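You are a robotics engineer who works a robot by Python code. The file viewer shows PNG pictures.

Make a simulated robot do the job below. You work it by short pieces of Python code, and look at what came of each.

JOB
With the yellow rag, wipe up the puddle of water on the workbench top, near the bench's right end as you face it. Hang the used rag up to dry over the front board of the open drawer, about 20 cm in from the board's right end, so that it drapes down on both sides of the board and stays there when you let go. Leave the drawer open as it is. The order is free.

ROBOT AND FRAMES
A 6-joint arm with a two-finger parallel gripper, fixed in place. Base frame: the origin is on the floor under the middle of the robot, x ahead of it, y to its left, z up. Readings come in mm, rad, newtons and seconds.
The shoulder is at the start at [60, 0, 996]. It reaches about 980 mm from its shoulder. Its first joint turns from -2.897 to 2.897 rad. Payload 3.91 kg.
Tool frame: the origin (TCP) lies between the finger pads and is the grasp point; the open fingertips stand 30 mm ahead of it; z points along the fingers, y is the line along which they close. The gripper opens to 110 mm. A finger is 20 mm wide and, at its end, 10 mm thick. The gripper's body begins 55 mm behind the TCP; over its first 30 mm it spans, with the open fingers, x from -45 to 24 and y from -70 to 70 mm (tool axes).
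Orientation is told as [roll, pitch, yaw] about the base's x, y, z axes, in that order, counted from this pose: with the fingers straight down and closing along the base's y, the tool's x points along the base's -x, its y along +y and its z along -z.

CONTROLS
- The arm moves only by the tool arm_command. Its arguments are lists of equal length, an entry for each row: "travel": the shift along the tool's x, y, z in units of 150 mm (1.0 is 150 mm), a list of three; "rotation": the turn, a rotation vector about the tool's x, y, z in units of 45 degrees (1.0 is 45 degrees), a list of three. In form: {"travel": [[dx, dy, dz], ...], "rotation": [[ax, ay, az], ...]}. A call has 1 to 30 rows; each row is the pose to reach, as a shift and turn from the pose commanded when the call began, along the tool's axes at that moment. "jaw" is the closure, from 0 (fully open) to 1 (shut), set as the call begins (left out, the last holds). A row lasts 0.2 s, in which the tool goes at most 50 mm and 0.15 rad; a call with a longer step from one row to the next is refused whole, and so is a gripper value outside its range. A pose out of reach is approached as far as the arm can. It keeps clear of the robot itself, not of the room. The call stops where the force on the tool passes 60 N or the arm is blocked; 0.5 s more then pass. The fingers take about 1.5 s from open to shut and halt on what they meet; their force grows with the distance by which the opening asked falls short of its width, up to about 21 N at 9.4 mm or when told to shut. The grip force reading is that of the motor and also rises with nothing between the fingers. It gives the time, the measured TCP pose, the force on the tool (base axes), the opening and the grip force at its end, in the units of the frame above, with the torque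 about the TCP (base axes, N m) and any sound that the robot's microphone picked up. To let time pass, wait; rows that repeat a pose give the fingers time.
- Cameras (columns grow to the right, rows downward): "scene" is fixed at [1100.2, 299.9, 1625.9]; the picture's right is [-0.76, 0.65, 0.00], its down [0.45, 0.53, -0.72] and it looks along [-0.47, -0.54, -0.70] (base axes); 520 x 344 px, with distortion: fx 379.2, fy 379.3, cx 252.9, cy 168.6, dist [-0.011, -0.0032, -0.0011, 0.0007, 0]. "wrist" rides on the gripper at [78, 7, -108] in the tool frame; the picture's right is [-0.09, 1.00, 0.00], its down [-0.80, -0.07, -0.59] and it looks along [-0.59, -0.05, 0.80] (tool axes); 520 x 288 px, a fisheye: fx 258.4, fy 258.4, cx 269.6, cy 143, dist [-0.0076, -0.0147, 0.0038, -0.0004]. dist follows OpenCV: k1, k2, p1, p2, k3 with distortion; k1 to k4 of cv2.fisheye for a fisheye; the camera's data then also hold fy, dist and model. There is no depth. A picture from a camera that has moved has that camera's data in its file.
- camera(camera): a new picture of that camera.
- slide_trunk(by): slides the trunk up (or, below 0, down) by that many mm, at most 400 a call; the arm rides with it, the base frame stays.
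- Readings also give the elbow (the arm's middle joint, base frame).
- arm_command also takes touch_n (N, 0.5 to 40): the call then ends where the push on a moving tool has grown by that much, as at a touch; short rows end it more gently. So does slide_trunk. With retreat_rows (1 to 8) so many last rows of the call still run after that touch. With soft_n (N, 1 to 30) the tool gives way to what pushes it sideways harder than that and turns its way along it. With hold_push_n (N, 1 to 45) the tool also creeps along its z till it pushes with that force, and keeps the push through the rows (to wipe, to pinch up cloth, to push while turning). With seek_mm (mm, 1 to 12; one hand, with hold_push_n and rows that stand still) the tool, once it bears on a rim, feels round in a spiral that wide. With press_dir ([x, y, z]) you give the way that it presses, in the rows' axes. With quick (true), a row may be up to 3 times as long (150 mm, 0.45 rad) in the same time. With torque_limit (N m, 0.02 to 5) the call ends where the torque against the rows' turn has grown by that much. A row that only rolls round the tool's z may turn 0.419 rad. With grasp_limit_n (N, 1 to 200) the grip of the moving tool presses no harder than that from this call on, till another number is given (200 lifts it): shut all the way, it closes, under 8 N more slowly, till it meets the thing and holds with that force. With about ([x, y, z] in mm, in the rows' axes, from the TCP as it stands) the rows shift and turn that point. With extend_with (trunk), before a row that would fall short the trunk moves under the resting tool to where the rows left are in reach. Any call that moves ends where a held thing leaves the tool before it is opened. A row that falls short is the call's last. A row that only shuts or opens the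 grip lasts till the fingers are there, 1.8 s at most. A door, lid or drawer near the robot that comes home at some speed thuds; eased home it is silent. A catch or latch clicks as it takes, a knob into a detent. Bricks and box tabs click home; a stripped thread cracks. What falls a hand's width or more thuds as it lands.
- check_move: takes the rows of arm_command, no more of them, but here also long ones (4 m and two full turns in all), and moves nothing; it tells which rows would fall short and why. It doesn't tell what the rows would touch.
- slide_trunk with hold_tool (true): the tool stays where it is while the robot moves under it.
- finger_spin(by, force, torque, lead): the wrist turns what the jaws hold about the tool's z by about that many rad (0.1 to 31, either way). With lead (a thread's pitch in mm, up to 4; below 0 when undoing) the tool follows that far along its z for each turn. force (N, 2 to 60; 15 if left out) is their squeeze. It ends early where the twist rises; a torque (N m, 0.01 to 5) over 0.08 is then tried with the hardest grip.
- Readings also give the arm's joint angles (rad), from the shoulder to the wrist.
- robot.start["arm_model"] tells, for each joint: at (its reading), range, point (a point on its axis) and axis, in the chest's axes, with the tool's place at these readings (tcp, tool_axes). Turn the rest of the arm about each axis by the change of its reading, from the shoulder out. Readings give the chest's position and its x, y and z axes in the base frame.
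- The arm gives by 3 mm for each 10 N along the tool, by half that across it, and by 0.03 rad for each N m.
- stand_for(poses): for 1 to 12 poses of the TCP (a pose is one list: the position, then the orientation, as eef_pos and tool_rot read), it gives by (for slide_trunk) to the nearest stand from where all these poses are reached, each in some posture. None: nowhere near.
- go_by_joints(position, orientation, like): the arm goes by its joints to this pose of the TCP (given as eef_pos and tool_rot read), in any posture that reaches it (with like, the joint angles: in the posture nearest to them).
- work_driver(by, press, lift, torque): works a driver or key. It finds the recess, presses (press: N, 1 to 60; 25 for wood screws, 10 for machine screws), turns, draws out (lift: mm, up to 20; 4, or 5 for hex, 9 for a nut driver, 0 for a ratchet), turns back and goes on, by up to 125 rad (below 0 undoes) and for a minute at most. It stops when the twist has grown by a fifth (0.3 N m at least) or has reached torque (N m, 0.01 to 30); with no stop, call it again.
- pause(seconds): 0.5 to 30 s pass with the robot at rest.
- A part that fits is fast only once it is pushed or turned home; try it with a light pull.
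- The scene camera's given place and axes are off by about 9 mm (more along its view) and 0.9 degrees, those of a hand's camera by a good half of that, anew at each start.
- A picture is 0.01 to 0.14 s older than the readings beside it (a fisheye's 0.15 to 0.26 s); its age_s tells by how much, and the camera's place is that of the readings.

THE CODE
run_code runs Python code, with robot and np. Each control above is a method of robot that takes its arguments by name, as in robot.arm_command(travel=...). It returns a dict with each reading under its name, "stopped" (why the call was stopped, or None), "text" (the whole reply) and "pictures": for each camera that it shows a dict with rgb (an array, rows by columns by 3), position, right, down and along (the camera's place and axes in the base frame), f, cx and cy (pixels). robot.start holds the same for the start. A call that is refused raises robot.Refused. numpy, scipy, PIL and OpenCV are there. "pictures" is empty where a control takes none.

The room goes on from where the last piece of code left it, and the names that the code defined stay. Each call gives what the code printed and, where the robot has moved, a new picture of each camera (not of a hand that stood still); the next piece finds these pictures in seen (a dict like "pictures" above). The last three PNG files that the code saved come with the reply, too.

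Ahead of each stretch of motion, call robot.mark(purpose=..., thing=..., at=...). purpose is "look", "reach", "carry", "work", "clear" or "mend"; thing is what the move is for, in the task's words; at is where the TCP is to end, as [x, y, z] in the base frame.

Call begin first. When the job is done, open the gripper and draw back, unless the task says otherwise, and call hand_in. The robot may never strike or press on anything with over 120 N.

Request:
begin()

```text
The code runs in /workdir/runs/start0.
clock: 0.0
eef_pos: [379.2, -435.8, 1164.9]
tool_rot: [-0.001, 0.0, 0.001]
force: [-0.1, -0.4, -0.2]
moment: [-0.01, -0.01, 0.01]
gripper_width: 110.0
grasp_force: 0.1
joint angles: [0.937, 0.337, 0.0, 1.311, 0.0, 1.494, -0.937]
elbow: [158.8, -132.3, 1362.5]
trunk travel left (down, up): [-421.0, 189.0]
chest position: [0.2, -0.0, 995.5]
chest axes: [[1.0, 0.0003, -0.0001], [-0.0003, 1.0, 0.0], [0.0001, 0.0, 1.0]]
at 0 s; pictures: scene, wrist
```

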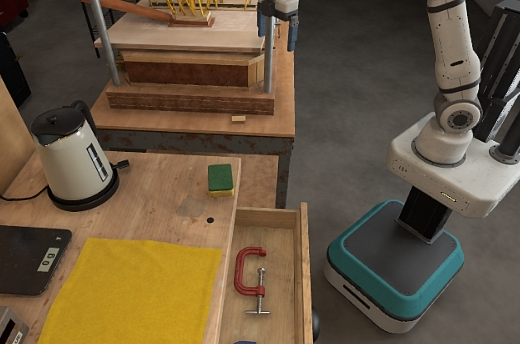

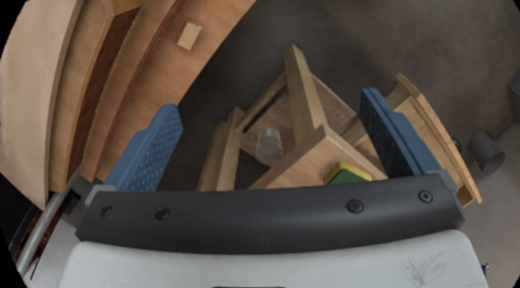

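```python
import cv2, json
from PIL import Image
s=robot.start
for k,v in s.items():
    if k!='pictures': print(k, v)
for n,p in s['pictures'].items():
    print(n,{k:v for k,v in p.items() if k!='rgb'})
im=s['pictures']['scene']['rgb']
Image.fromarray(im).resize((1560,1032),Image.LANCZOS).save('scene0.png')
Image.fromarray(s['pictures']['wrist']['rgb']).resize((1560,864),Image.LANCZOS).save('wrist0.png')
```

```text
stopped None
text clock: 0.0
eef_pos: [379.2, -435.8, 1164.9]
tool_rot: [-0.001, 0.0, 0.001]
force: [-0.1, -0.4, -0.2]
moment: [-0.01, -0.01, 0.01]
gripper_width: 110.0
grasp_force: 0.1
joint angles: [0.937, 0.337, 0.0, 1.311, 0.0, 1.494, -0.937]
elbow: [158.8, -132.3, 1362.5]
trunk travel left (down, up): [-421.0, 189.0]
chest position: [0.2, -0.0, 995.5]
chest axes: [[1.0, 0.0003, -0.0001], [-0.0003, 1.0, 0.0], [0.0001, 0.0, 1.0]]
clock 0.0
eef_pos [379.2, -435.8, 1164.9]
tool_rot [-0.001, 0.0, 0.001]
force [-0.1, -0.4, -0.2]
moment [-0.01, -0.01, 0.01]
gripper_width 110.0
grasp_force 0.1
joint angles [0.937, 0.337, 0.0, 1.311, 0.0, 1.494, -0.937]
elbow [158.8, -132.3, 1362.5]
trunk travel left (down, up) [-421.0, 189.0]
chest position [0.2, -0.0, 995.5]
chest axes [[1.0, 0.0003, -0.0001], [-0.0003, 1.0, 0.0], [0.0001, 0.0, 1.0]]
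arm_model {'at': [0.93794, 0.33702, 0.0, 1.31057, 0.0, 1.494, -0.93794], 'range': [[-2.86234, 2.86234], [-1.46608, 2.05949], [0.0, 0.0], [0.03491, 2.56563], [-2.86234, 2.86234], [-2.00713, 2.00713], [-3.00197, 3.00197]], 'point': [[59.9, 0.0, -159.8], [59.9, 0.0, 0.2], [83.4, -32.0, 113.4], [159.3, -135.4, 365.2], [230.8, -232.9, 393.8], [379.2, -435.2, 374.5], [379.2, -435.2, 304.5]], 'axis': [[0.0001, 0.0, -1.0], [0.8063, 0.5915, 0.0], [0.0, 0.0, 0.0], [0.8063, 0.5915, 0.0], [0.5898, -0.8039, -0.0767], [0.8063, 0.5915, 0.0], [0.0, 0.0, -1.0]], 'slides': [False, False, False, False, False, False, False], 'tcp': [379.2, -435.2, 169.5], 'tool_axes': [[-1.0, -0.0001, 0.0], [-0.0001, 1.0, 0.0], [0.0, 0.0, -1.0]]}
scene {'position': array([1100.2,  299.9, 1625.9]), 'right': array([-0.758 ,  0.6523,  0.    ]), 'down': array([ 0.4544,  0.528 , -0.7175]), 'along': array([-0.468 , -0.5438, -0.6966]), 'f': 379.2, 'cx': 252.9, 'cy': 168.6, 'fy': 379.3, 'dist': array([-0.011 , -0.0032, -0.0011,  0.0007,  0.    ]), 'model': 'radial', 'age_s': 0.114}
wrist {'position': array([ 301.4, -428.5, 1273. ]), 'right': array([0.0878, 0.9962, 0.0021]), 'down': array([ 0.8015, -0.0719,  0.5937]), 'along': array([ 0.5915, -0.0504, -0.8047]), 'f': 258.4, 'cx': 269.6, 'cy': 143.0, 'fy': 258.4, 'dist': array([-0.0076, -0.0147,  0.0038, -0.0004]), 'model': 'fisheye', 'age_s': 0.198}
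at 0 s; pictures: scene0.png, wrist0.png
```

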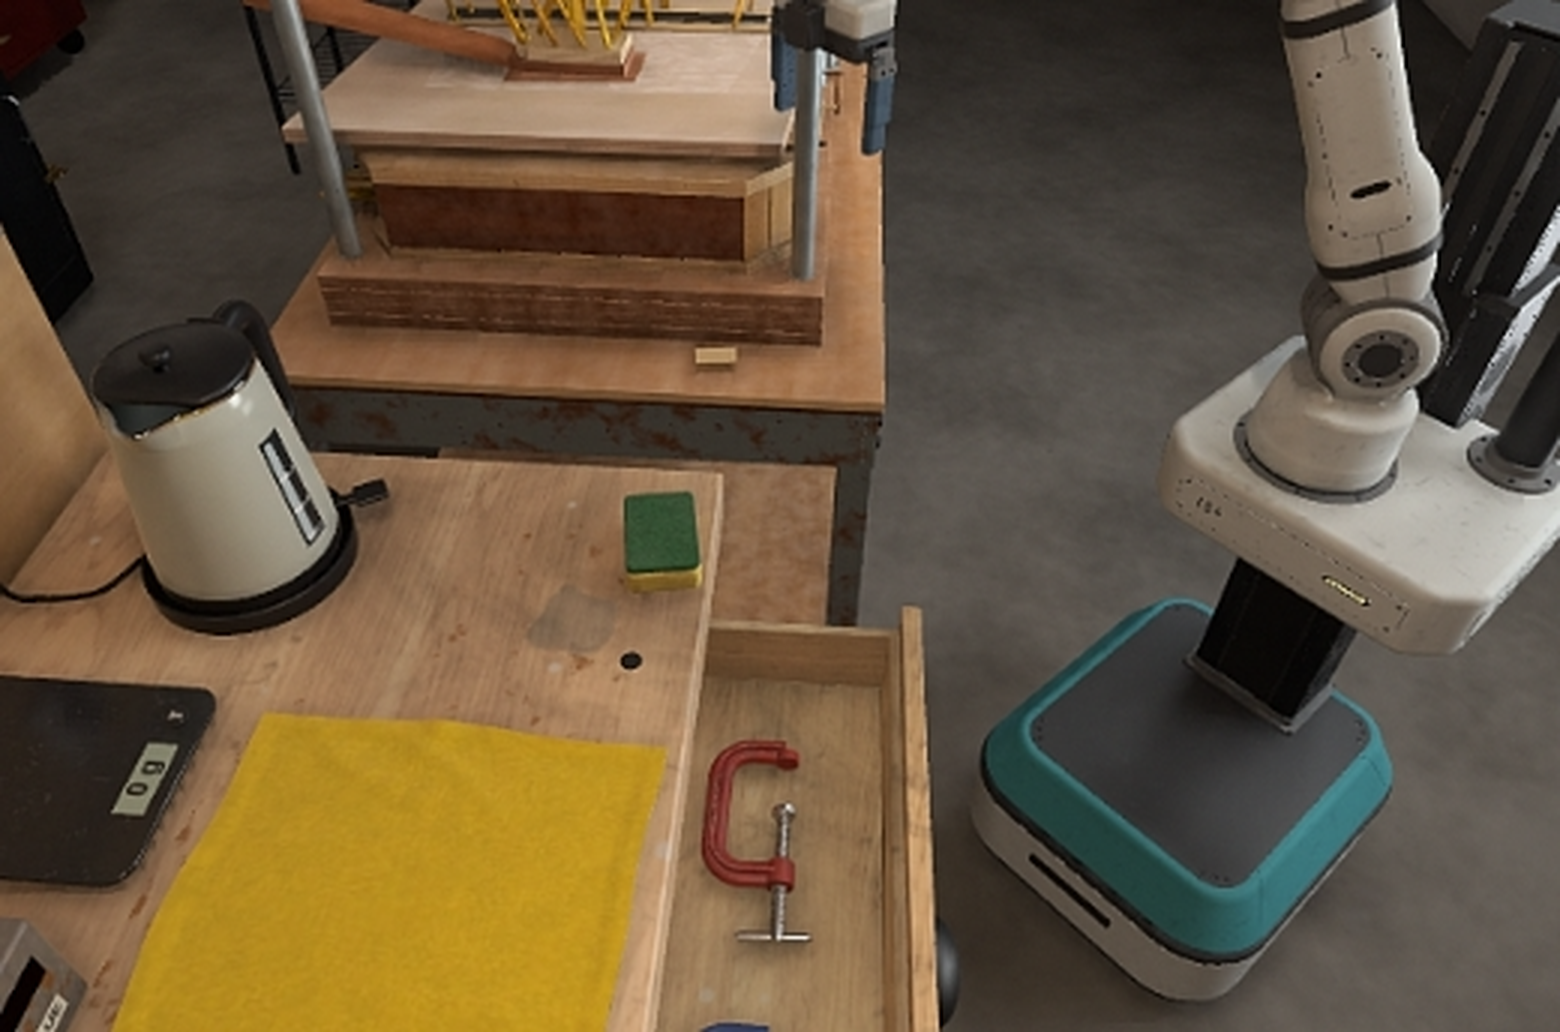

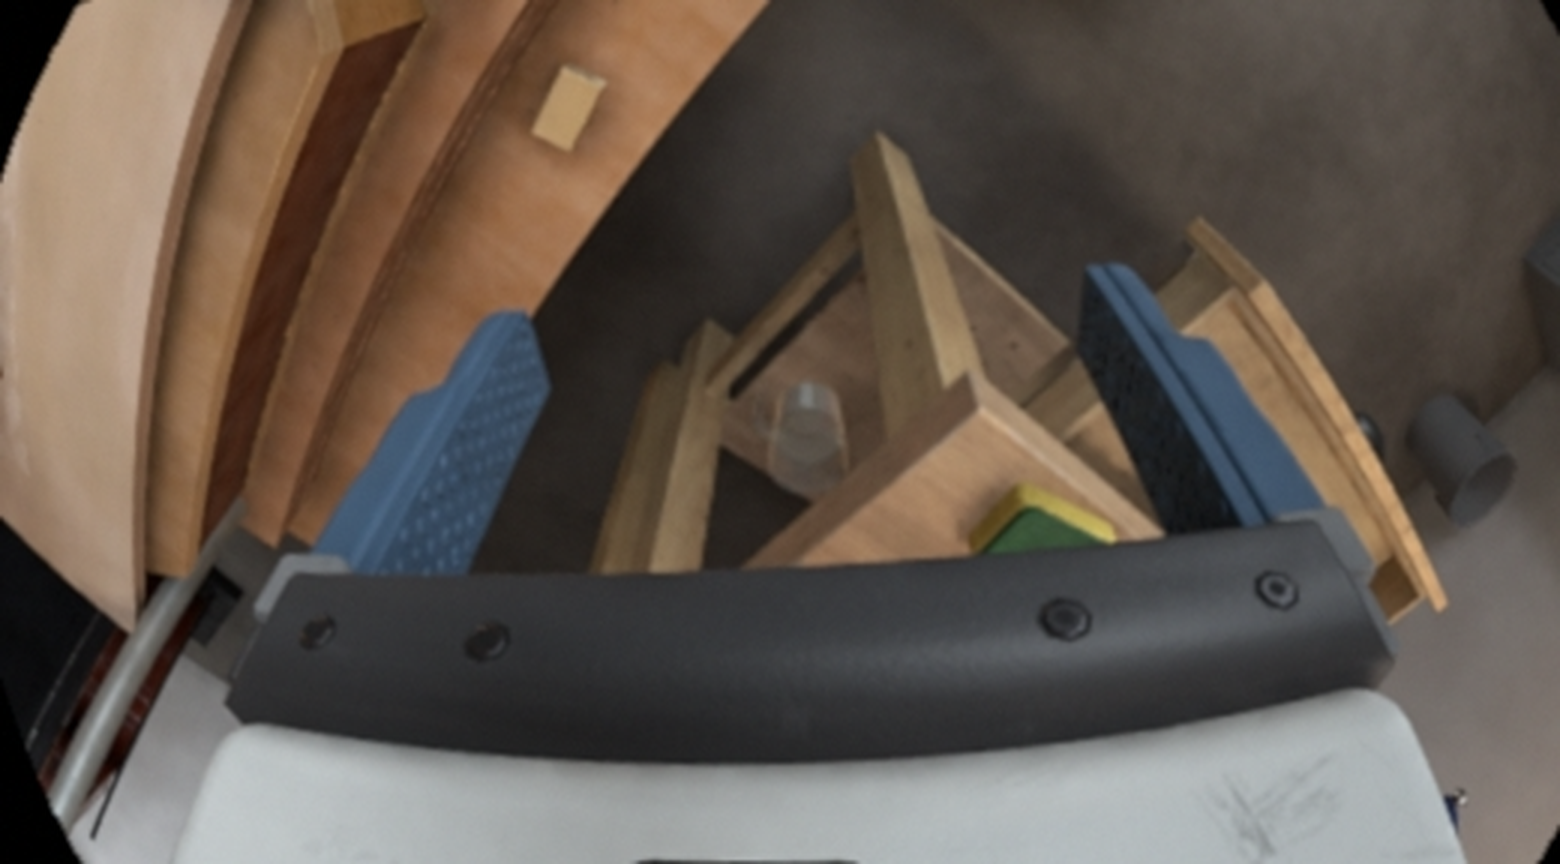

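```python
from scipy.spatial.transform import Rotation as Rot
def ray(p,u,v):
    K=np.array([[p['f'],0,p['cx']],[0,p.get('fy',p['f']),p['cy']],[0,0,1.]])
    pt=np.array([[[u,v]]],float)
    if p.get('model')=='fisheye':
        x=(u-p['cx'])/p['f']; y=(v-p['cy'])/p['fy']; td=np.hypot(x,y); k=p['dist']; t=td
        for _ in range(30):
            t=t-(t*(1+k[0]*t**2+k[1]*t**4+k[2]*t**6+k[3]*t**8)-td)/(1+3*k[0]*t**2+5*k[1]*t**4+7*k[2]*t**6+9*k[3]*t**8)
        d=np.array([np.sin(t)*x/max(td,1e-9),np.sin(t)*y/max(td,1e-9),np.cos(t)])
    else:
        q=cv2.undistortPoints(pt,K,np.array(p['dist']))[0,0]; d=np.array([q[0],q[1],1.])
    w=d[0]*p['right']+d[1]*p['down']+d[2]*p['along']
    return np.array(p['position'],float), w/np.linalg.norm(w)
def proj(p,P):
    d=np.array(P,float)-p['position']; c=np.array([d@p['right'],d@p['down'],d@p['along']])
    if p.get('model')=='fisheye':
        r=np.hypot(c[0],c[1]); t=np.arctan2(r,c[2]); k=p['dist']
        td=t*(1+k[0]*t**2+k[1]*t**4+k[2]*t**6+k[3]*t**8)
        return np.array([p['cx']+p['f']*td*c[0]/r,p['cy']+p['fy']*td*c[1]/r])
    K=np.array([[p['f'],0,p['cx']],[0,p.get('fy',p['f']),p['cy']],[0,0,1.]])
    return cv2.projectPoints(c.reshape(1,3),np.zeros(3),np.zeros(3),K,np.array(p['dist']))[0][0,0]
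def onz(p,u,v,z):
    o,d=ray(p,u,v); return o+d*(z-o[2])/d[2]
def tri(*obs):
    A=np.zeros((3,3));b=np.zeros(3);rs=[]
    for p,u,v in obs:
        o,d=ray(p,u,v);M=np.eye(3)-np.outer(d,d);A+=M;b+=M@o;rs.append((o,M))
    X=np.linalg.solve(A,b)
    return X.round(1),[round(float(np.linalg.norm(M@(X-o))),1) for o,M in rs]
def u3(u,v,k=3): return ((u+.5)/k-.5,(v+.5)/k-.5)
def crop(p,box,k,name):
    im=Image.fromarray(p['rgb']).crop(box); im.resize((im.width*k,im.height*k),Image.BICUBIC).save(name)
S0=s['pictures']['scene'];W0=s['pictures']['wrist']
print('corner',tri((S0,*u3(721,474)),(W0,*u3(981,405))))
print('board end',tri((S0,*u3(911,607)),(W0,*u3(1196,226))))
print('block',tri((S0,*u3(716,353)),(W0,*u3(568,110))))
print('tcp',proj(S0,s['eef_pos'])*3, proj(S0,[379.2,-435.8+60,1134.9])*3, proj(S0,[379.2,-435.8-60,1134.9])*3)
crop(S0,(160,140,330,260),8,'c1.png')
crop(W0,(300,50,500,220),7,'c2.png')
```

```text
corner (array([ 590. , -345.5,  870.9]), [3.9, 3.9])
board end (array([ 507.1, -159.5,  774.6]), [0.9, 0.9])
block (array([ 393.8, -597.5,  780.6]), [4.5, 4.5])
tcp [830.35085262  91.75296689] [873.66111546 144.84736103] [786.89493298 101.28483022]
at 0 s; pictures: c1.png, c2.png
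```

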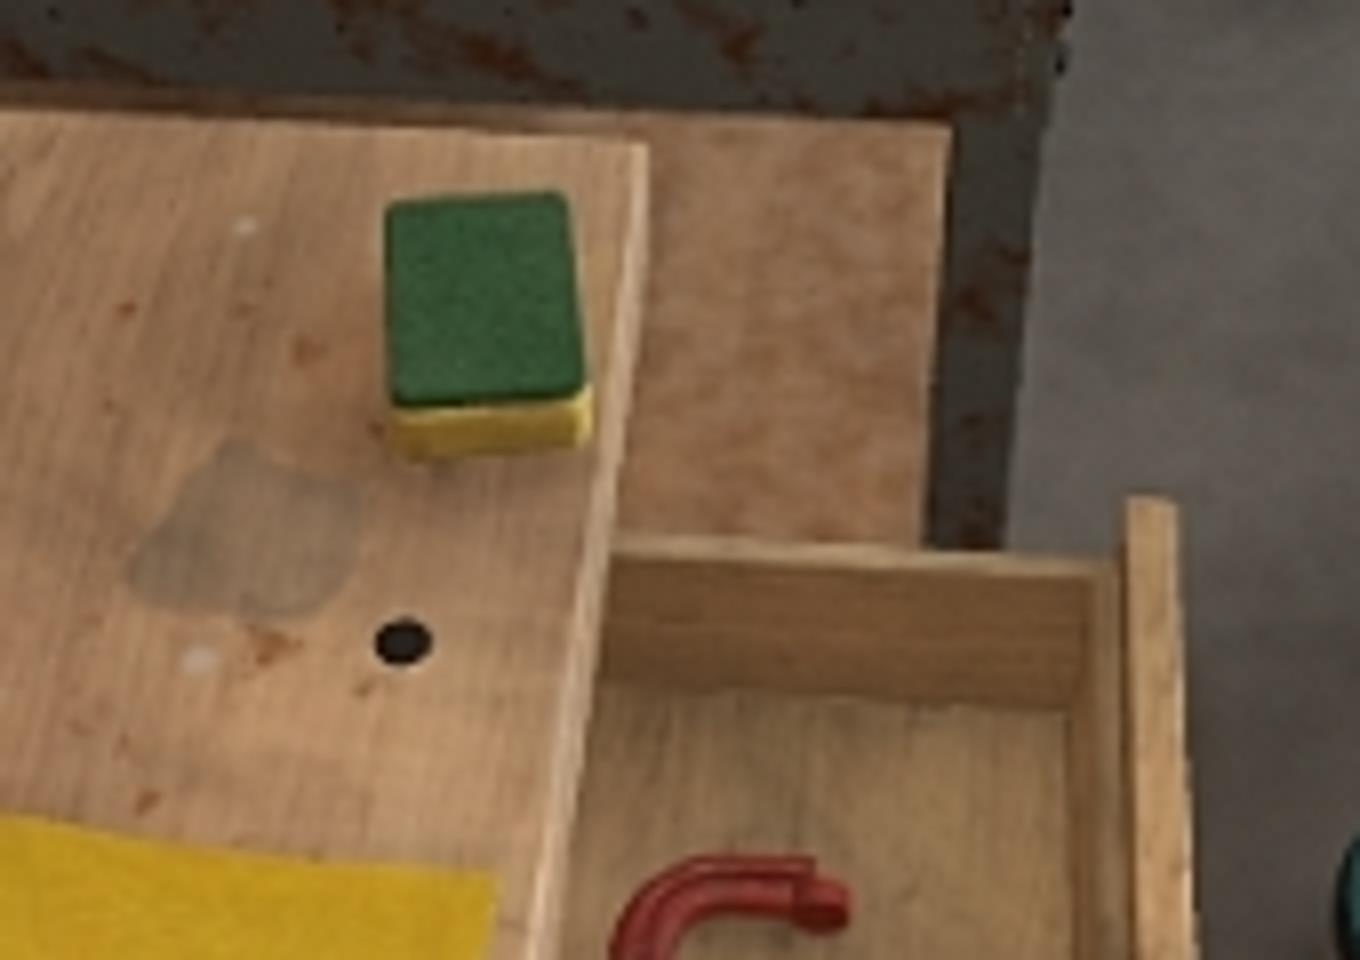

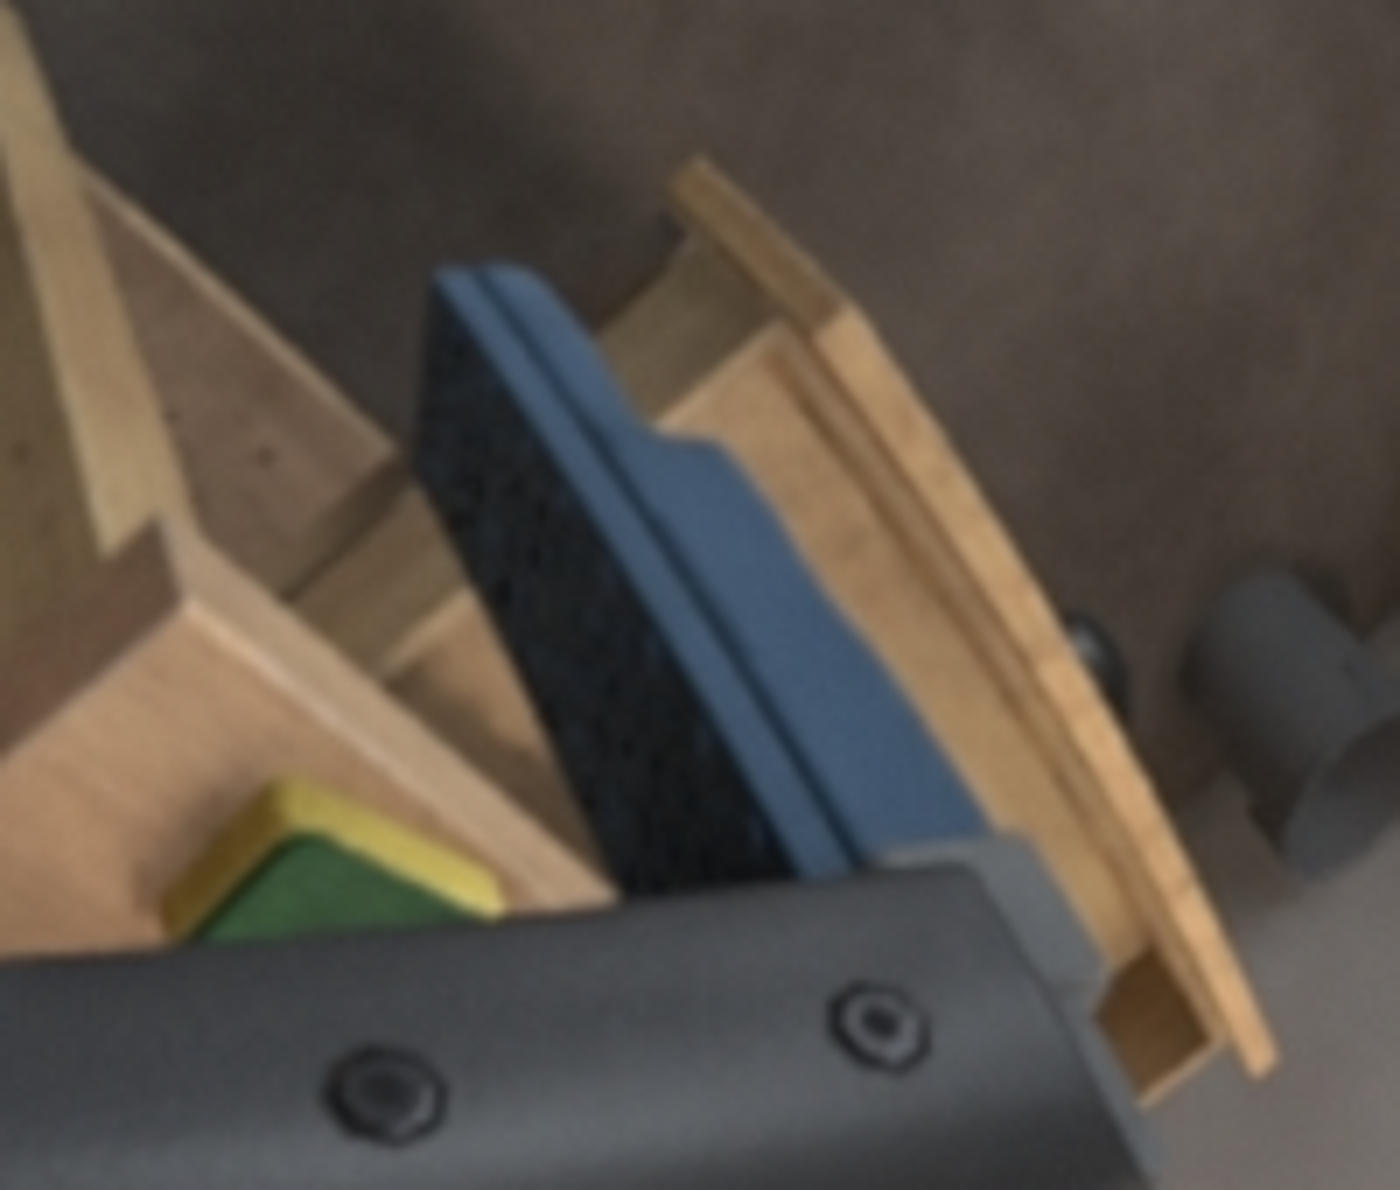

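```python
def cu(u,v,box,k): return ((u+.5)/k-.5+box[0],(v+.5)/k-.5+box[1])
b1=(160,140);b2=(300,50)
print('corner',tri((S0,*cu(640,146,b1,8)),(W0,*cu(190,603,b2,7))))
print('board end out',tri((S0,*cu(1174,499,b1,8)),(W0,*cu(850,305,b2,7))))
print('board end in',tri((S0,*cu(1127,497,b1,8)),(W0,*cu(815,337,b2,7))))
print('sponge top corner',tri((S0,*cu(568,192,b1,8)),(W0,*cu(303,830,b2,7))))
for z in (870,):
  for n,uv in dict(corner=(721,474),edge2=(652,1030),rear=(320,453),ragA=(265,714),ragB=(666,747),ragC=(607,1030),ragD=(113,1030),pud=(572,620),pudL=(528,637),pudR=(616,605),pudT=(568,586),pudB=(585,652),hole=(631,661),spongeNL=(628,592),spongeNR=(702,587),kettle=(250,632),kettleR=(357,555),scale=(215,695),scale2=(125,883)).items():
    print(n,onz(S0,*u3(*uv),z).round(0))
for z in (820,835):
  print(z,onz(S0,*u3(911,607),z).round(0),onz(S0,*u3(923,1030),z).round(0),onz(W0,*cu(1267,1068,b2,7),z).round(0),onz(W0,*cu(833,321,b2,7),z).round(0))
```

```text
corner (array([ 591.9, -345.3,  871.6]), [3.8, 3.8])
board end out (array([ 531.4, -124.9,  823.8]), [5.2, 5.2])
board end in (array([ 542.8, -136. ,  823.5]), [5.6, 5.6])
sponge top corner (array([ 648.6, -315. ,  905.2]), [3.1, 3.1])
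corner [ 591. -350.  870.]
edge2 [963.  34. 870.]
rear [ 877. -637.  870.]
ragA [1051. -368.  870.]
ragB [ 824. -133.  870.]
ragC [986.  15. 870.]
ragD [1231. -194.  870.]
pud [ 807. -290.  870.]
pudL [ 847. -298.  870.]
pudR [ 768. -279.  870.]
pudT [ 788. -325.  870.]
pudB [ 819. -253.  870.]
hole [ 795. -220.  870.]
spongeNL [ 752. -284.  870.]
spongeNR [ 698. -246.  870.]
kettle [1025. -459.  870.]
kettleR [ 913. -483.  870.]
scale [1074. -413.  870.]
scale2 [1189. -293.  870.]
820 [ 539. -136.  820.] [812. 138. 820.] [992. 334. 820.] [ 535. -124.  820.]
835 [ 550. -127.  835.] [818. 141. 835.] [969. 308. 835.] [ 528. -134.  835.]
at 0 s; pictures: none, as the robot has not moved
```

```python
from scipy.spatial.transform import Slerp
from scipy.interpolate import CubicSpline, PchipInterpolator
R0=np.diag([-1.,1,-1])
def RM(rpy): return Rot.from_euler('xyz',rpy).as_matrix()@R0
def RPY(R): return Rot.from_matrix(R@R0.T).as_euler('xyz')
def ori(pitch,yaw,roll=0): return RM(np.radians([roll,pitch,yaw]))
th=np.radians(45.5); aA=np.array([np.cos(th),np.sin(th),0]); aB=np.array([np.sin(th),-np.cos(th),0]); O=np.array([591.,-347,0])
def W(A,B,z): return O+A*aA+B*aB+np.array([0,0,z])
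def AB(P): d=np.array(P)-O; return np.array([d@aA,d@aB,d[2]]).round(1)
last=dict(s)
def cur(): return np.array(last['eef_pos'],float),RM(last['tool_rot'])
def rows(poses,base=None):
    p0,Rb=base or cur()
    return dict(travel=[(Rb.T@(p-p0)/150).tolist() for p,R in poses],
                rotation=[(Rot.from_matrix(Rb.T@R).as_rotvec()/(np.pi/4)).tolist() for p,R in poses])
def path(wps,step=40,rstep=0.12,base=None,ease=True,smooth=True):
    w=[base or cur()]+list(wps)
    P=np.array([p for p,R in w]);Rs=Rot.from_matrix(np.array([R for p,R in w]))
    c=[max(np.linalg.norm(P[i+1]-P[i])/step,(Rs[i].inv()*Rs[i+1]).magnitude()/rstep,1e-3) for i in range(len(w)-1)]
    t=np.r_[0,np.cumsum(c)]
    f=PchipInterpolator(t,P) if smooth else (lambda x:np.array([np.interp(x,t,P[:,k]) for k in range(3)]))
    sl=Slerp(t,Rs)
    n=int(np.ceil(t[-1]))+(2 if ease else 0)
    v=np.ones(n)
    if ease and n>=4: v[0]=v[-1]=.35; v[1]=v[-2]=.75
    ts=np.minimum(np.cumsum(v)/v.sum()*t[-1],t[-1])
    return [(np.array(f(x)),sl(x).as_matrix()) for x in ts]
def show(r):
    print({k:r.get(k) for k in ('stopped','clock','eef_pos','tool_rot','force','moment','gripper_width','grasp_force','joint angles','chest position')})
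    p,R=np.array(r['eef_pos']),RM(r['tool_rot']); print('tip AB',AB(p+30*R[:,2]))
def go(poses,base=None,**kw):
    global last
    r=robot.arm_command(**rows(poses,base),**kw); last=r; show(r); return r
def tip(A,B,z,R): return (W(A,B,z)-30*R[:,2],R)
for t in (25,30,35):
    R=ori(-t,-44.5)
    for nm,q in dict(grasp=(390,58,876),pud=(195,150,876),pud2=(235,150,876)).items():
        print(t,nm,robot.check_move(**rows([tip(*q,R)]))['text'][:300])
def topview(p,z,Ar,Br,k=2):
    As=np.arange(Ar[0],Ar[1],1/k);Bs=np.arange(Br[0],Br[1],1/k)
    AA,BB=np.meshgrid(As[::-1],Bs[::-1])   # as one faces the bench
    P=O+AA[...,None]*aA+BB[...,None]*aB+np.array([0,0,z]); d=P-p['position']
    x,y,zz=d@p['right'],d@p['down'],d@p['along']
    kk=p['dist']
    if p['model']=='fisheye':
        r=np.hypot(x,y);t=np.arctan2(r,zz);td=t*(1+kk[0]*t**2+kk[1]*t**4+kk[2]*t**6+kk[3]*t**8);xn,yn=td*x/r,td*y/r
    else:
        x,y=x/zz,y/zz;r2=x*x+y*y;g=1+kk[0]*r2+kk[1]*r2**2
        xn=x*g+2*kk[2]*x*y+kk[3]*(r2+2*x*x);yn=y*g+kk[2]*(r2+2*y*y)+2*kk[3]*x*y
    im=cv2.remap(np.ascontiguousarray(p['rgb']),(p['cx']+p['f']*xn).astype('f4'),(p['cy']+p['fy']*yn).astype('f4'),cv2.INTER_CUBIC)
    o=im.copy()
    for A in range(int(np.ceil(Ar[0]/50))*50,Ar[1],50):
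        u=int((Ar[1]-A)*k);cv2.line(o,(u,0),(u,o.shape[0]),(0,0,255),1);cv2.putText(im,str(A),(u+2,12),0,.45,(255,255,255),1);cv2.putText(o,str(A),(u+2,12),0,.45,(255,255,255),1)
    for B in range(int(np.ceil(Br[0]/50))*50,Br[1],50):
        v=int((Br[1]-B)*k);cv2.line(o,(0,v),(o.shape[1],v),(0,0,255),1);cv2.putText(im,str(B),(2,v-2),0,.45,(255,255,255),1);cv2.putText(o,str(B),(2,v-2),0,.45,(255,255,255),1)
    return cv2.addWeighted(im,.7,o,.3,0)
Image.fromarray(topview(S0,871,(-30,620),(-60,480))).save('top0.png')
```

```text
25 grasp would fall short: row 1 (row 1: the arm is stretched; short by 11.0 mm and 0.017 rad; no clear posture reaches the last pose from here; it does with the tool turned by [-0.017, -0.506, 0.157] rad about the base axes; with extend_with the robot looks for a place from which the rows are in reach)
25 pud every row is in reach
25 pud2 every row is in reach
30 grasp every row is in reach
30 pud every row is in reach
30 pud2 every row is in reach
35 grasp every row is in reach
35 pud every row is in reach
35 pud2 every row is in reach
at 0 s; pictures: scene, wrist, top0.png
```

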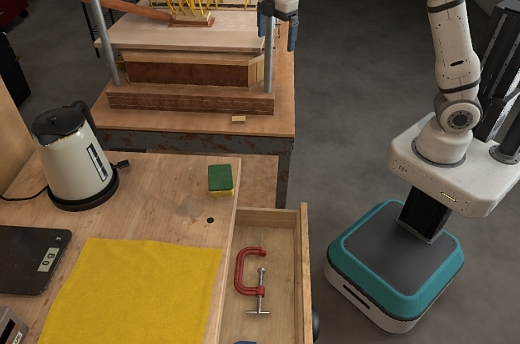

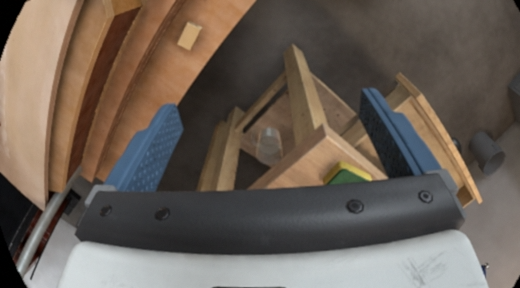

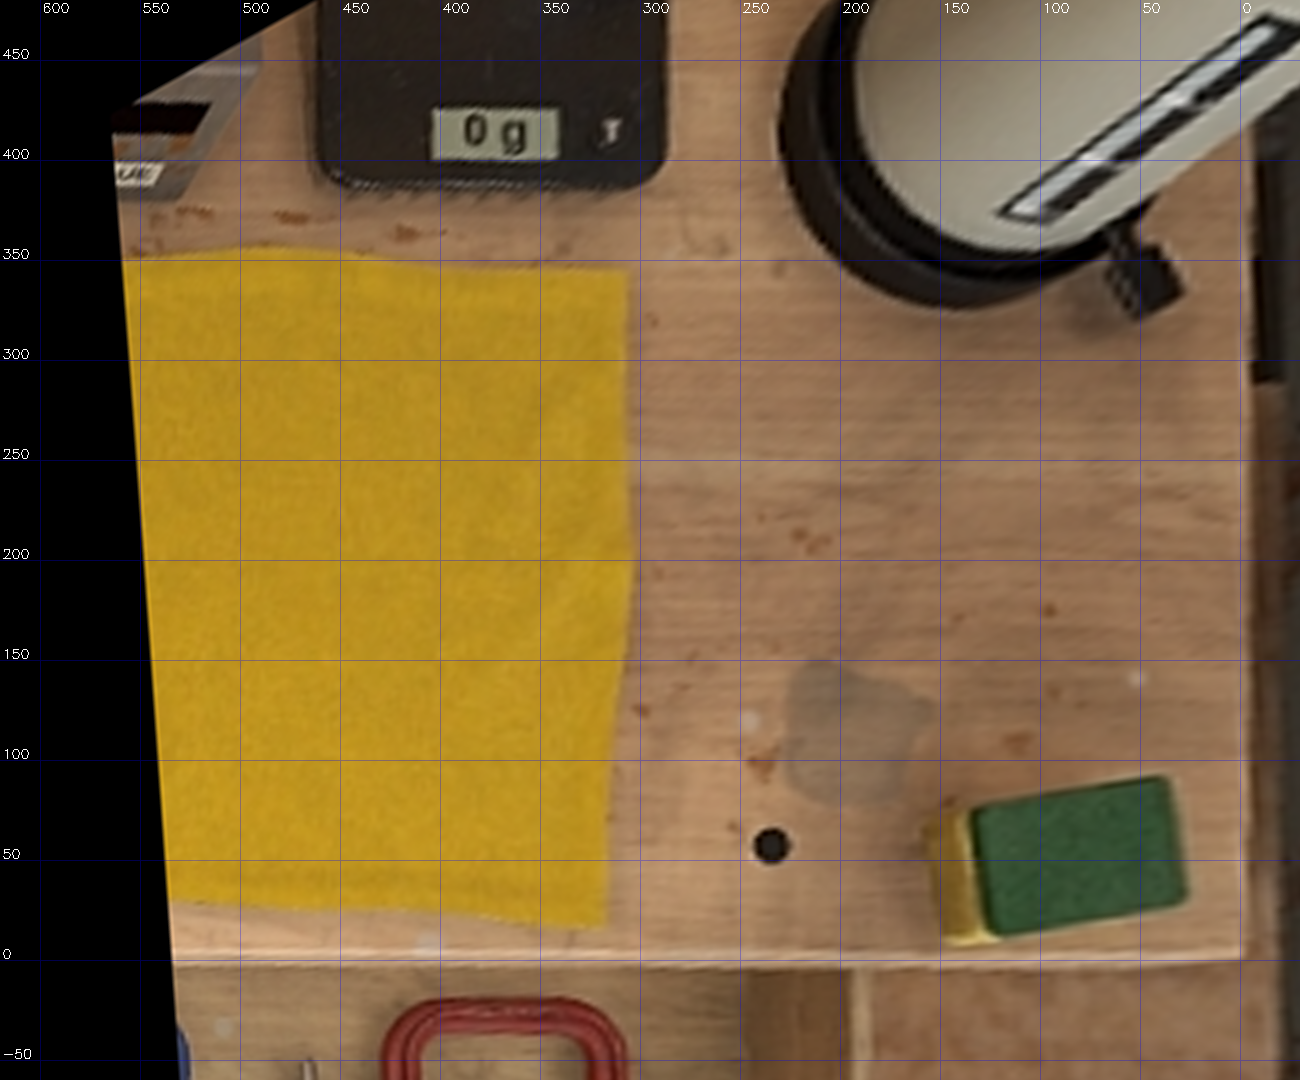

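```python
Rg=ori(-32,-44.5)
robot.mark(purpose="reach",thing="yellow rag",at=tip(390,62,878,Rg)[0].round().tolist())
ps=path([(W(200,-25,1065),ori(-14,-40))],step=42)
print(len(ps),robot.check_move(**rows(ps))['text'])
r=go(ps)
```

```text
13 every row is in reach
{'stopped': None, 'clock': 3.2, 'eef_pos': [713.2, -185.1, 1066.0], 'tool_rot': [-0.001, -0.243, -0.702], 'force': [0.4, -0.7, 0.0], 'moment': [0.04, -0.01, 0.01], 'gripper_width': 110.0, 'grasp_force': 0.1, 'joint angles': [0.244, 0.623, 0.0, 1.141, -0.119, 1.161, 0.494], 'chest position': [0.3, -0.0, 995.5]}
tip AB [ 201.6  -19.1 1036.9]
at 3 s; pictures: scene, wrist
```

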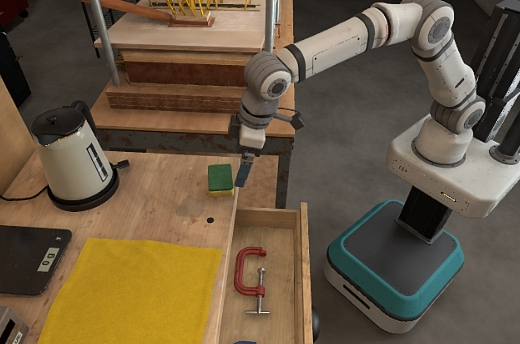

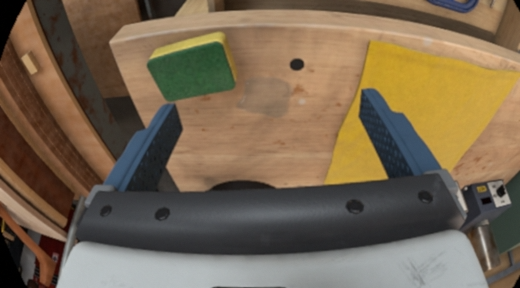

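```python
S1=seen['scene'];W1=seen['wrist']
crop(W1,(90,0,520,200),4,'w1.png')
Image.fromarray(topview(W1,871,(-30,720),(-60,480))).save('top1.png')
crop(S1,(190,40,330,210),7,'s1.png')
```

```text
at 3 s; pictures: w1.png, top1.png, s1.png
```

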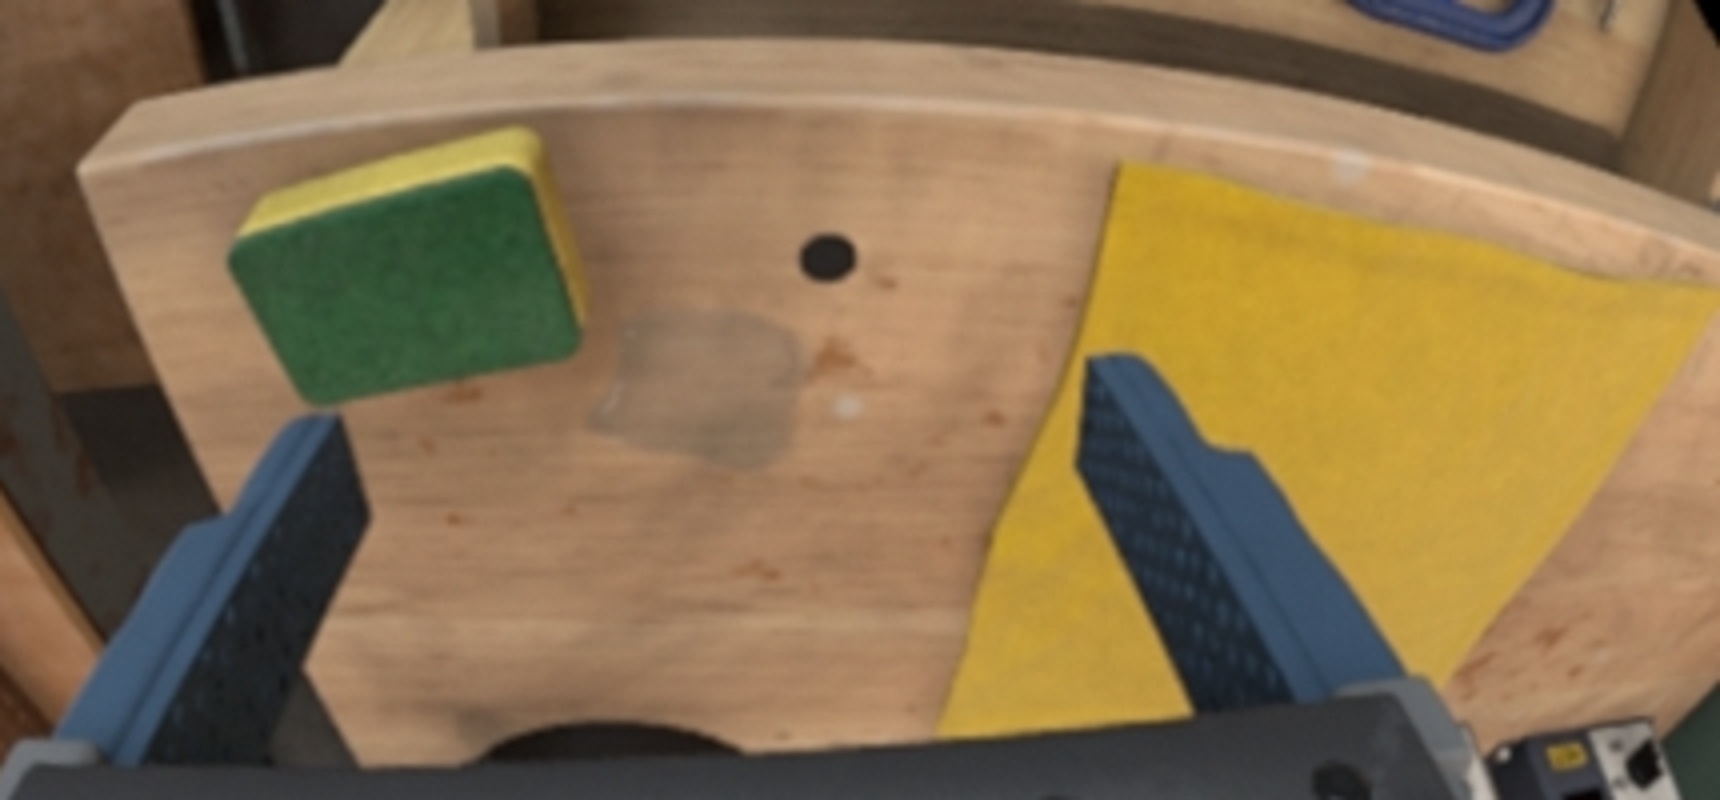

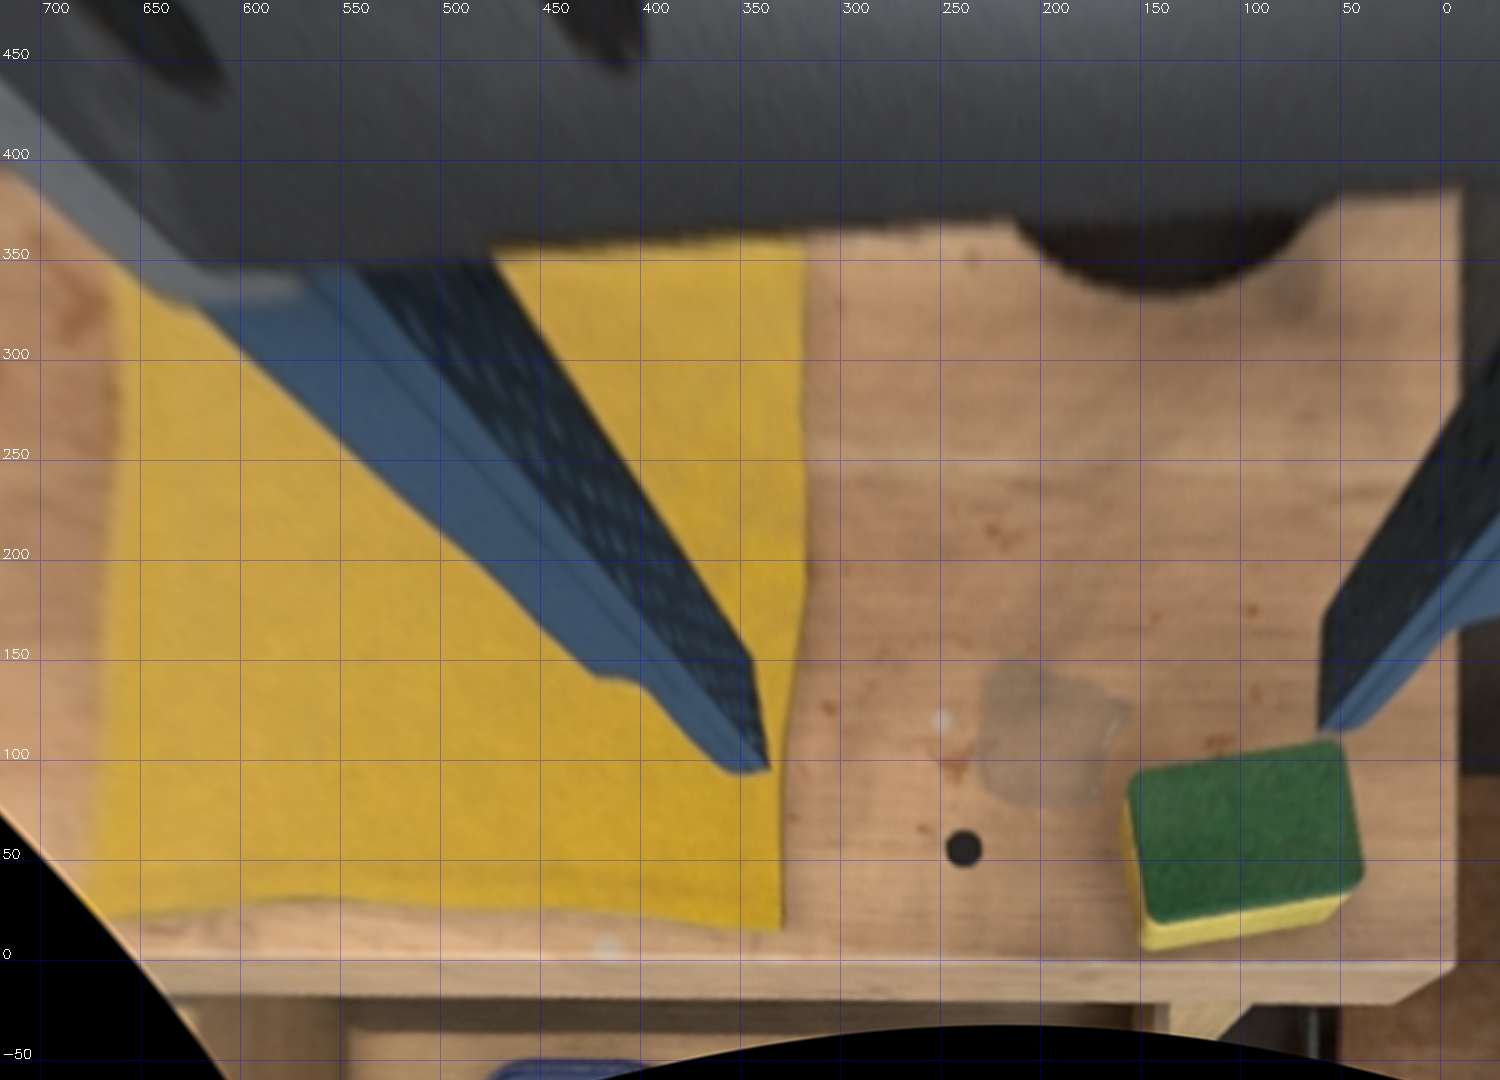

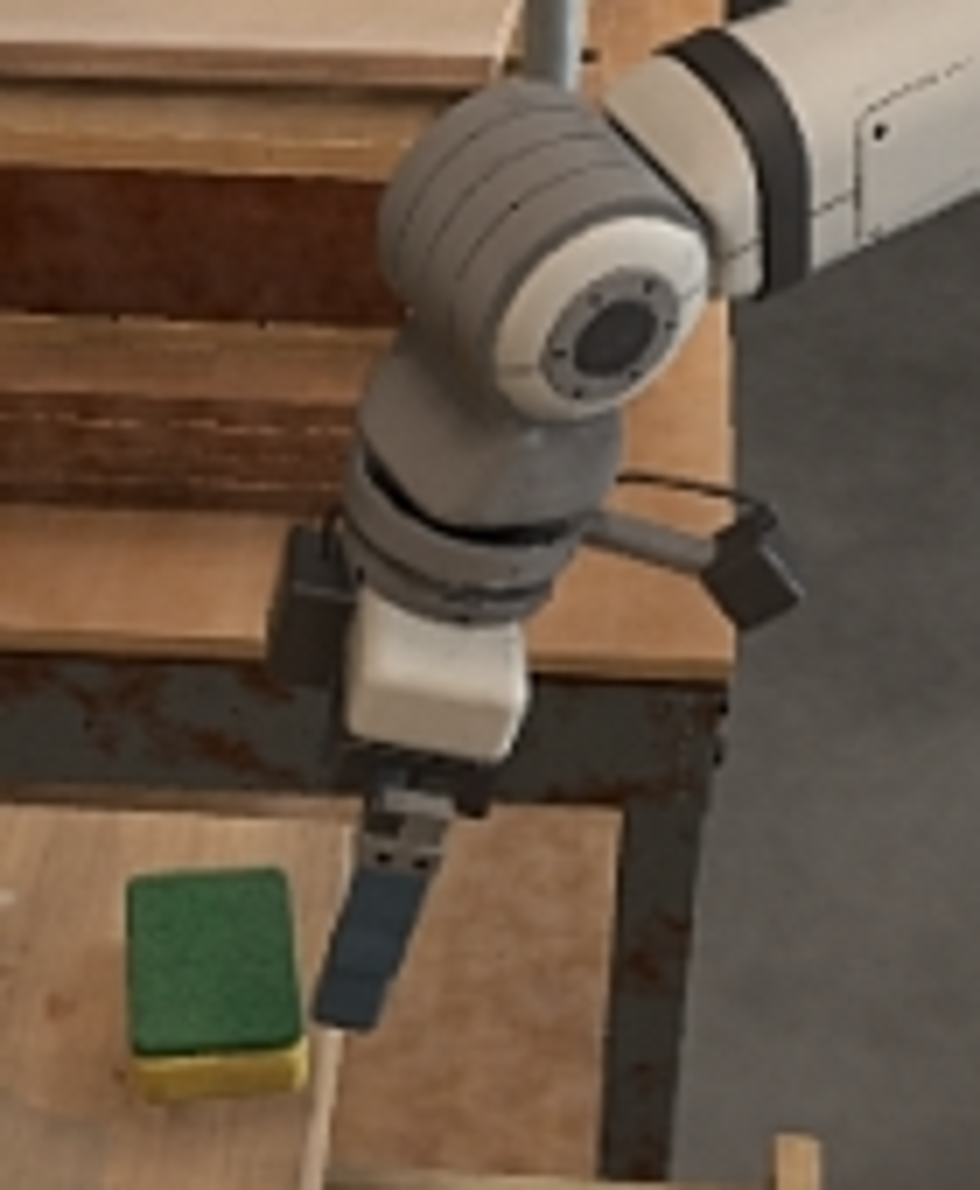

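```python
from scipy.optimize import least_squares
bw=(90,0)
feat={
 'corner':[('s',S0,cu(644,145,b1,8)),('w',W0,cu(190,601,b2,7)),('w',W1,cu(80,172,bw,4))],
 'hole':[('s',S0,cu(403,641,b1,8)),('w',W1,cu(828,257,bw,4))],
 'white':[('s',S0,cu(199,660,b1,8)),('w',W1,cu(847,406,bw,4))],
 'spot1':[('s',S0,cu(148,799,b1,8)),('w',W1,cu(994,417,bw,4))],
 'spot2':[('s',S0,cu(126,308,b1,8)),('w',W1,cu(454,519,bw,4))],
 'spot3':[('s',S0,cu(308,350,b1,8)),('w',W1,cu(464,394,bw,4))],
 'spot4':[('s',S0,cu(364,689,b1,8)),('w',W1,cu(886,283,bw,4))],
 'ragB':[('s',S0,cu(497,877,b1,8)),('w',W1,cu(1120,163,bw,4))],
 'bo':[('s',S0,cu(1174,499,b1,8)),('w',W0,cu(850,305,b2,7))],
 'bi':[('s',S0,cu(1127,497,b1,8)),('w',W0,cu(815,337,b2,7))],
 'block':[('s',S0,u3(716,353)),('w',W0,u3(568,110)),('w',W1,(28.5,64))],
}
def adj(p,x):
    q=dict(p);M=np.array([p['right'],p['down'],p['along']]).T
    M2=M@Rot.from_rotvec(x[3:6]).as_matrix();q['right'],q['down'],q['along']=M2.T;q['position']=p['position']+M@x[:3];return q
names=list(feat);X0=np.array([tri(*[(p,*uv) for c,p,uv in feat[n]])[0] for n in names])
p1,R1=cur()
known=[(S1,cu(346,1024,(190,40),7),p1+R1@np.array([0,63,30])),(S0,u3(873,153),np.array([379.2,-435.8+63,1134.9]))]
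plane=['corner','hole','white','spot1','spot2','spot3','spot4']
def res(x):
    o=[];X=x[12:].reshape(-1,3)
    for n,P in zip(names,X):
        for c,p,uv in feat[n]: o+=list((proj(adj(p,x[:6] if c=='s' else x[6:12]),P)-uv)/0.5)
    for p,uv,P in known: o+=list((proj(adj(p,x[:6]),P)-uv)/1.0)
    zs=np.array([X[names.index(n),2] for n in plane]);o+=list((zs-zs.mean())/0.5)
    o+=list(x[:3]/6)+list(x[3:6]/0.01)+list(x[6:9]/3)+list(x[9:12]/0.006)
    return np.array(o)
sol=least_squares(res,np.r_[np.zeros(12),X0.ravel()],x_scale=np.r_[[5]*3,[.01]*3,[5]*3,[.01]*3,[5]*X0.size])
print(sol.cost,sol.x[:12].round(4))
for n,P,P0 in zip(names,sol.x[12:].reshape(-1,3),X0): print(n,AB(P),AB(P0))
xs,xw=sol.x[:6],sol.x[6:12]
```

```text
5.211914170274978 [-3.4018e+00 -1.4104e+00 -3.9708e+00  2.7000e-03  6.6000e-03  1.9000e-03
 -1.2424e+00  4.3200e-02  3.3453e+00 -4.3000e-03 -5.1000e-03 -1.8000e-03]
corner [ -4.   -2.1 877.2] [ -1.   -2.6 873.4]
hole [233.7  53.6 877.3] [236.9  54.6 874. ]
white [244.1 116.4 877.2] [247.7 117.7 873.6]
spot1 [298.3 121.5 877.3] [302.4 121.6 876.1]
spot2 [ 93.2 170.6 877.2] [ 93.7 174.8 870.2]
spot3 [109.9 105.3 877.3] [111.1 107.6 871.8]
spot4 [252.9  63.4 877.3] [256.5  64.  874.5]
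ragB [320.7  13.4 880.5] [324.8  13.1 879.3]
bo [ 113.1 -197.   824.9] [ 116.6 -198.2  823.8]
bi [ 113.1 -181.2  824.8] [ 116.7 -182.3  823.5]
block [-315.4   31.8  789.5] [-316.9   33.2  782.6]
at 3 s; pictures: none, as the robot has not moved
```

```python
robot.mark(purpose="reach",thing="yellow rag",at=tip(392,68,885,Rg)[0].round().tolist())
ps=path([tip(370,55,955,ori(-30,-44.5)),tip(392,68,903,Rg)],step=40)
print(len(ps),robot.check_move(**rows(ps+[tip(392,68,875,Rg)]))['text'])
r=go(ps,jaw=1-80/110)
```

```text
9 every row is in reach
{'stopped': None, 'clock': 5.5, 'eef_pos': [904.5, -104.3, 927.1], 'tool_rot': [0.003, -0.56, -0.773], 'force': [0.1, 0.0, -0.5], 'moment': [0.02, -0.01, -0.02], 'gripper_width': 79.9, 'grasp_force': 0.1, 'joint angles': [0.038, 1.307, 0.0, 0.264, -0.394, 1.164, 0.819], 'chest position': [0.3, -0.0, 995.6]}
tip AB [393.   69.4 901.7]
at 5 s; pictures: scene, wrist
```

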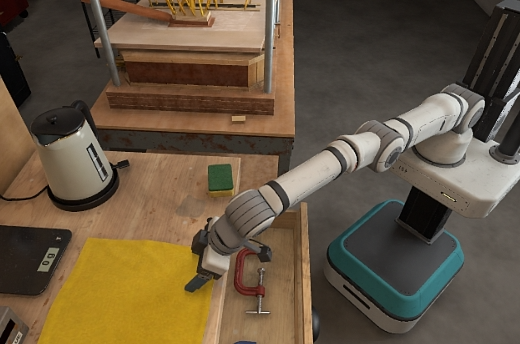

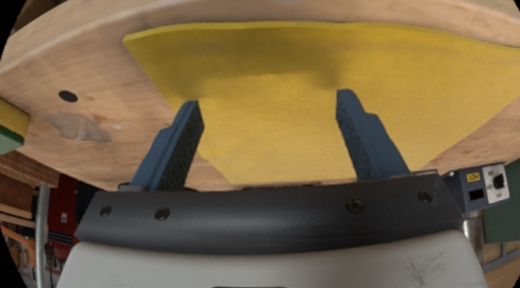

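```python
S2=seen['scene'];W2=seen['wrist']
print(AB(tri((adj(W1,xw),*cu(1120,163,bw,4)),(adj(W2,xw),123,40),(adj(S0,xs),*cu(497,877,b1,8)))[0]))
print(AB(tri((adj(W1,xw),*cu(828,257,bw,4)),(adj(W2,xw),68,96),(adj(S0,xs),*cu(403,641,b1,8)))[0]))
ps=[tip(392,68,z,Rg) for z in np.arange(898,872,-2.5)]
r=go(ps,touch_n=3)
```

```text
[319.7  12.6 881.7]
[233.5  53.1 877.9]
{'stopped': "stopped in row 8: the force on the tool changed by as much as was asked; the commanded pose now lies on the row's line, as far along as the tool got", 'clock': 7.5, 'eef_pos': [902.5, -103.3, 914.0], 'tool_rot': [0.004, -0.56, -0.783], 'force': [-0.4, 0.2, 3.1], 'moment': [-0.03, 0.01, 0.01], 'gripper_width': 79.9, 'grasp_force': 0.1, 'joint angles': [0.037, 1.26, 0.0, 0.396, -0.415, 1.089, 0.866], 'chest position': [0.2, -0.0, 995.5]}
tip AB [392.2  67.3 888.6]
at 8 s; pictures: scene, wrist
```

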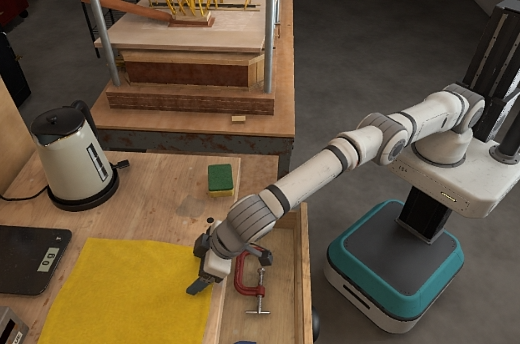

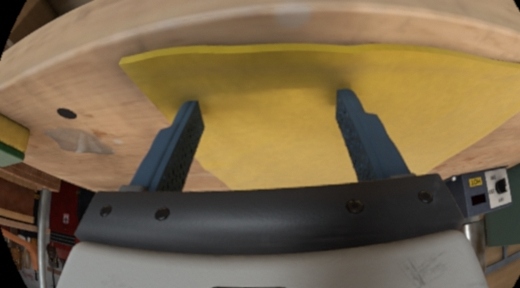

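```python
def down(base=None): return ((base or cur())[1].T@np.array([0,0,-1.])).tolist()
Z=[[0,0,0]]
r=robot.arm_command(travel=Z*2,rotation=Z*2,hold_push_n=6,press_dir=down());last=r;show(r)
r=robot.arm_command(travel=Z*2,rotation=Z*2,jaw=1.0,hold_push_n=6,press_dir=down());last=r;show(r)
```

```text
{'stopped': None, 'clock': 8.2, 'eef_pos': [902.4, -103.2, 913.5], 'tool_rot': [0.003, -0.561, -0.782], 'force': [0.2, 0.1, 4.9], 'moment': [-0.01, -0.02, 0.01], 'gripper_width': 79.9, 'grasp_force': 0.0, 'joint angles': [0.037, 1.258, 0.0, 0.401, -0.417, 1.084, 0.867], 'chest position': [-0.0, -0.0, 995.6]}
tip AB [392.2  67.2 888.1]
{'stopped': None, 'clock': 10.8, 'eef_pos': [900.8, -103.5, 913.1], 'tool_rot': [0.005, -0.566, -0.785], 'force': [0.6, -0.2, 5.5], 'moment': [-0.01, -0.08, -0.02], 'gripper_width': 8.1, 'grasp_force': 20.1, 'joint angles': [0.035, 1.255, 0.0, 0.414, -0.422, 1.075, 0.874], 'chest position': [-0.3, -0.0, 995.6]}
tip AB [390.8  66.4 887.8]
at 11 s; pictures: scene, wrist
```

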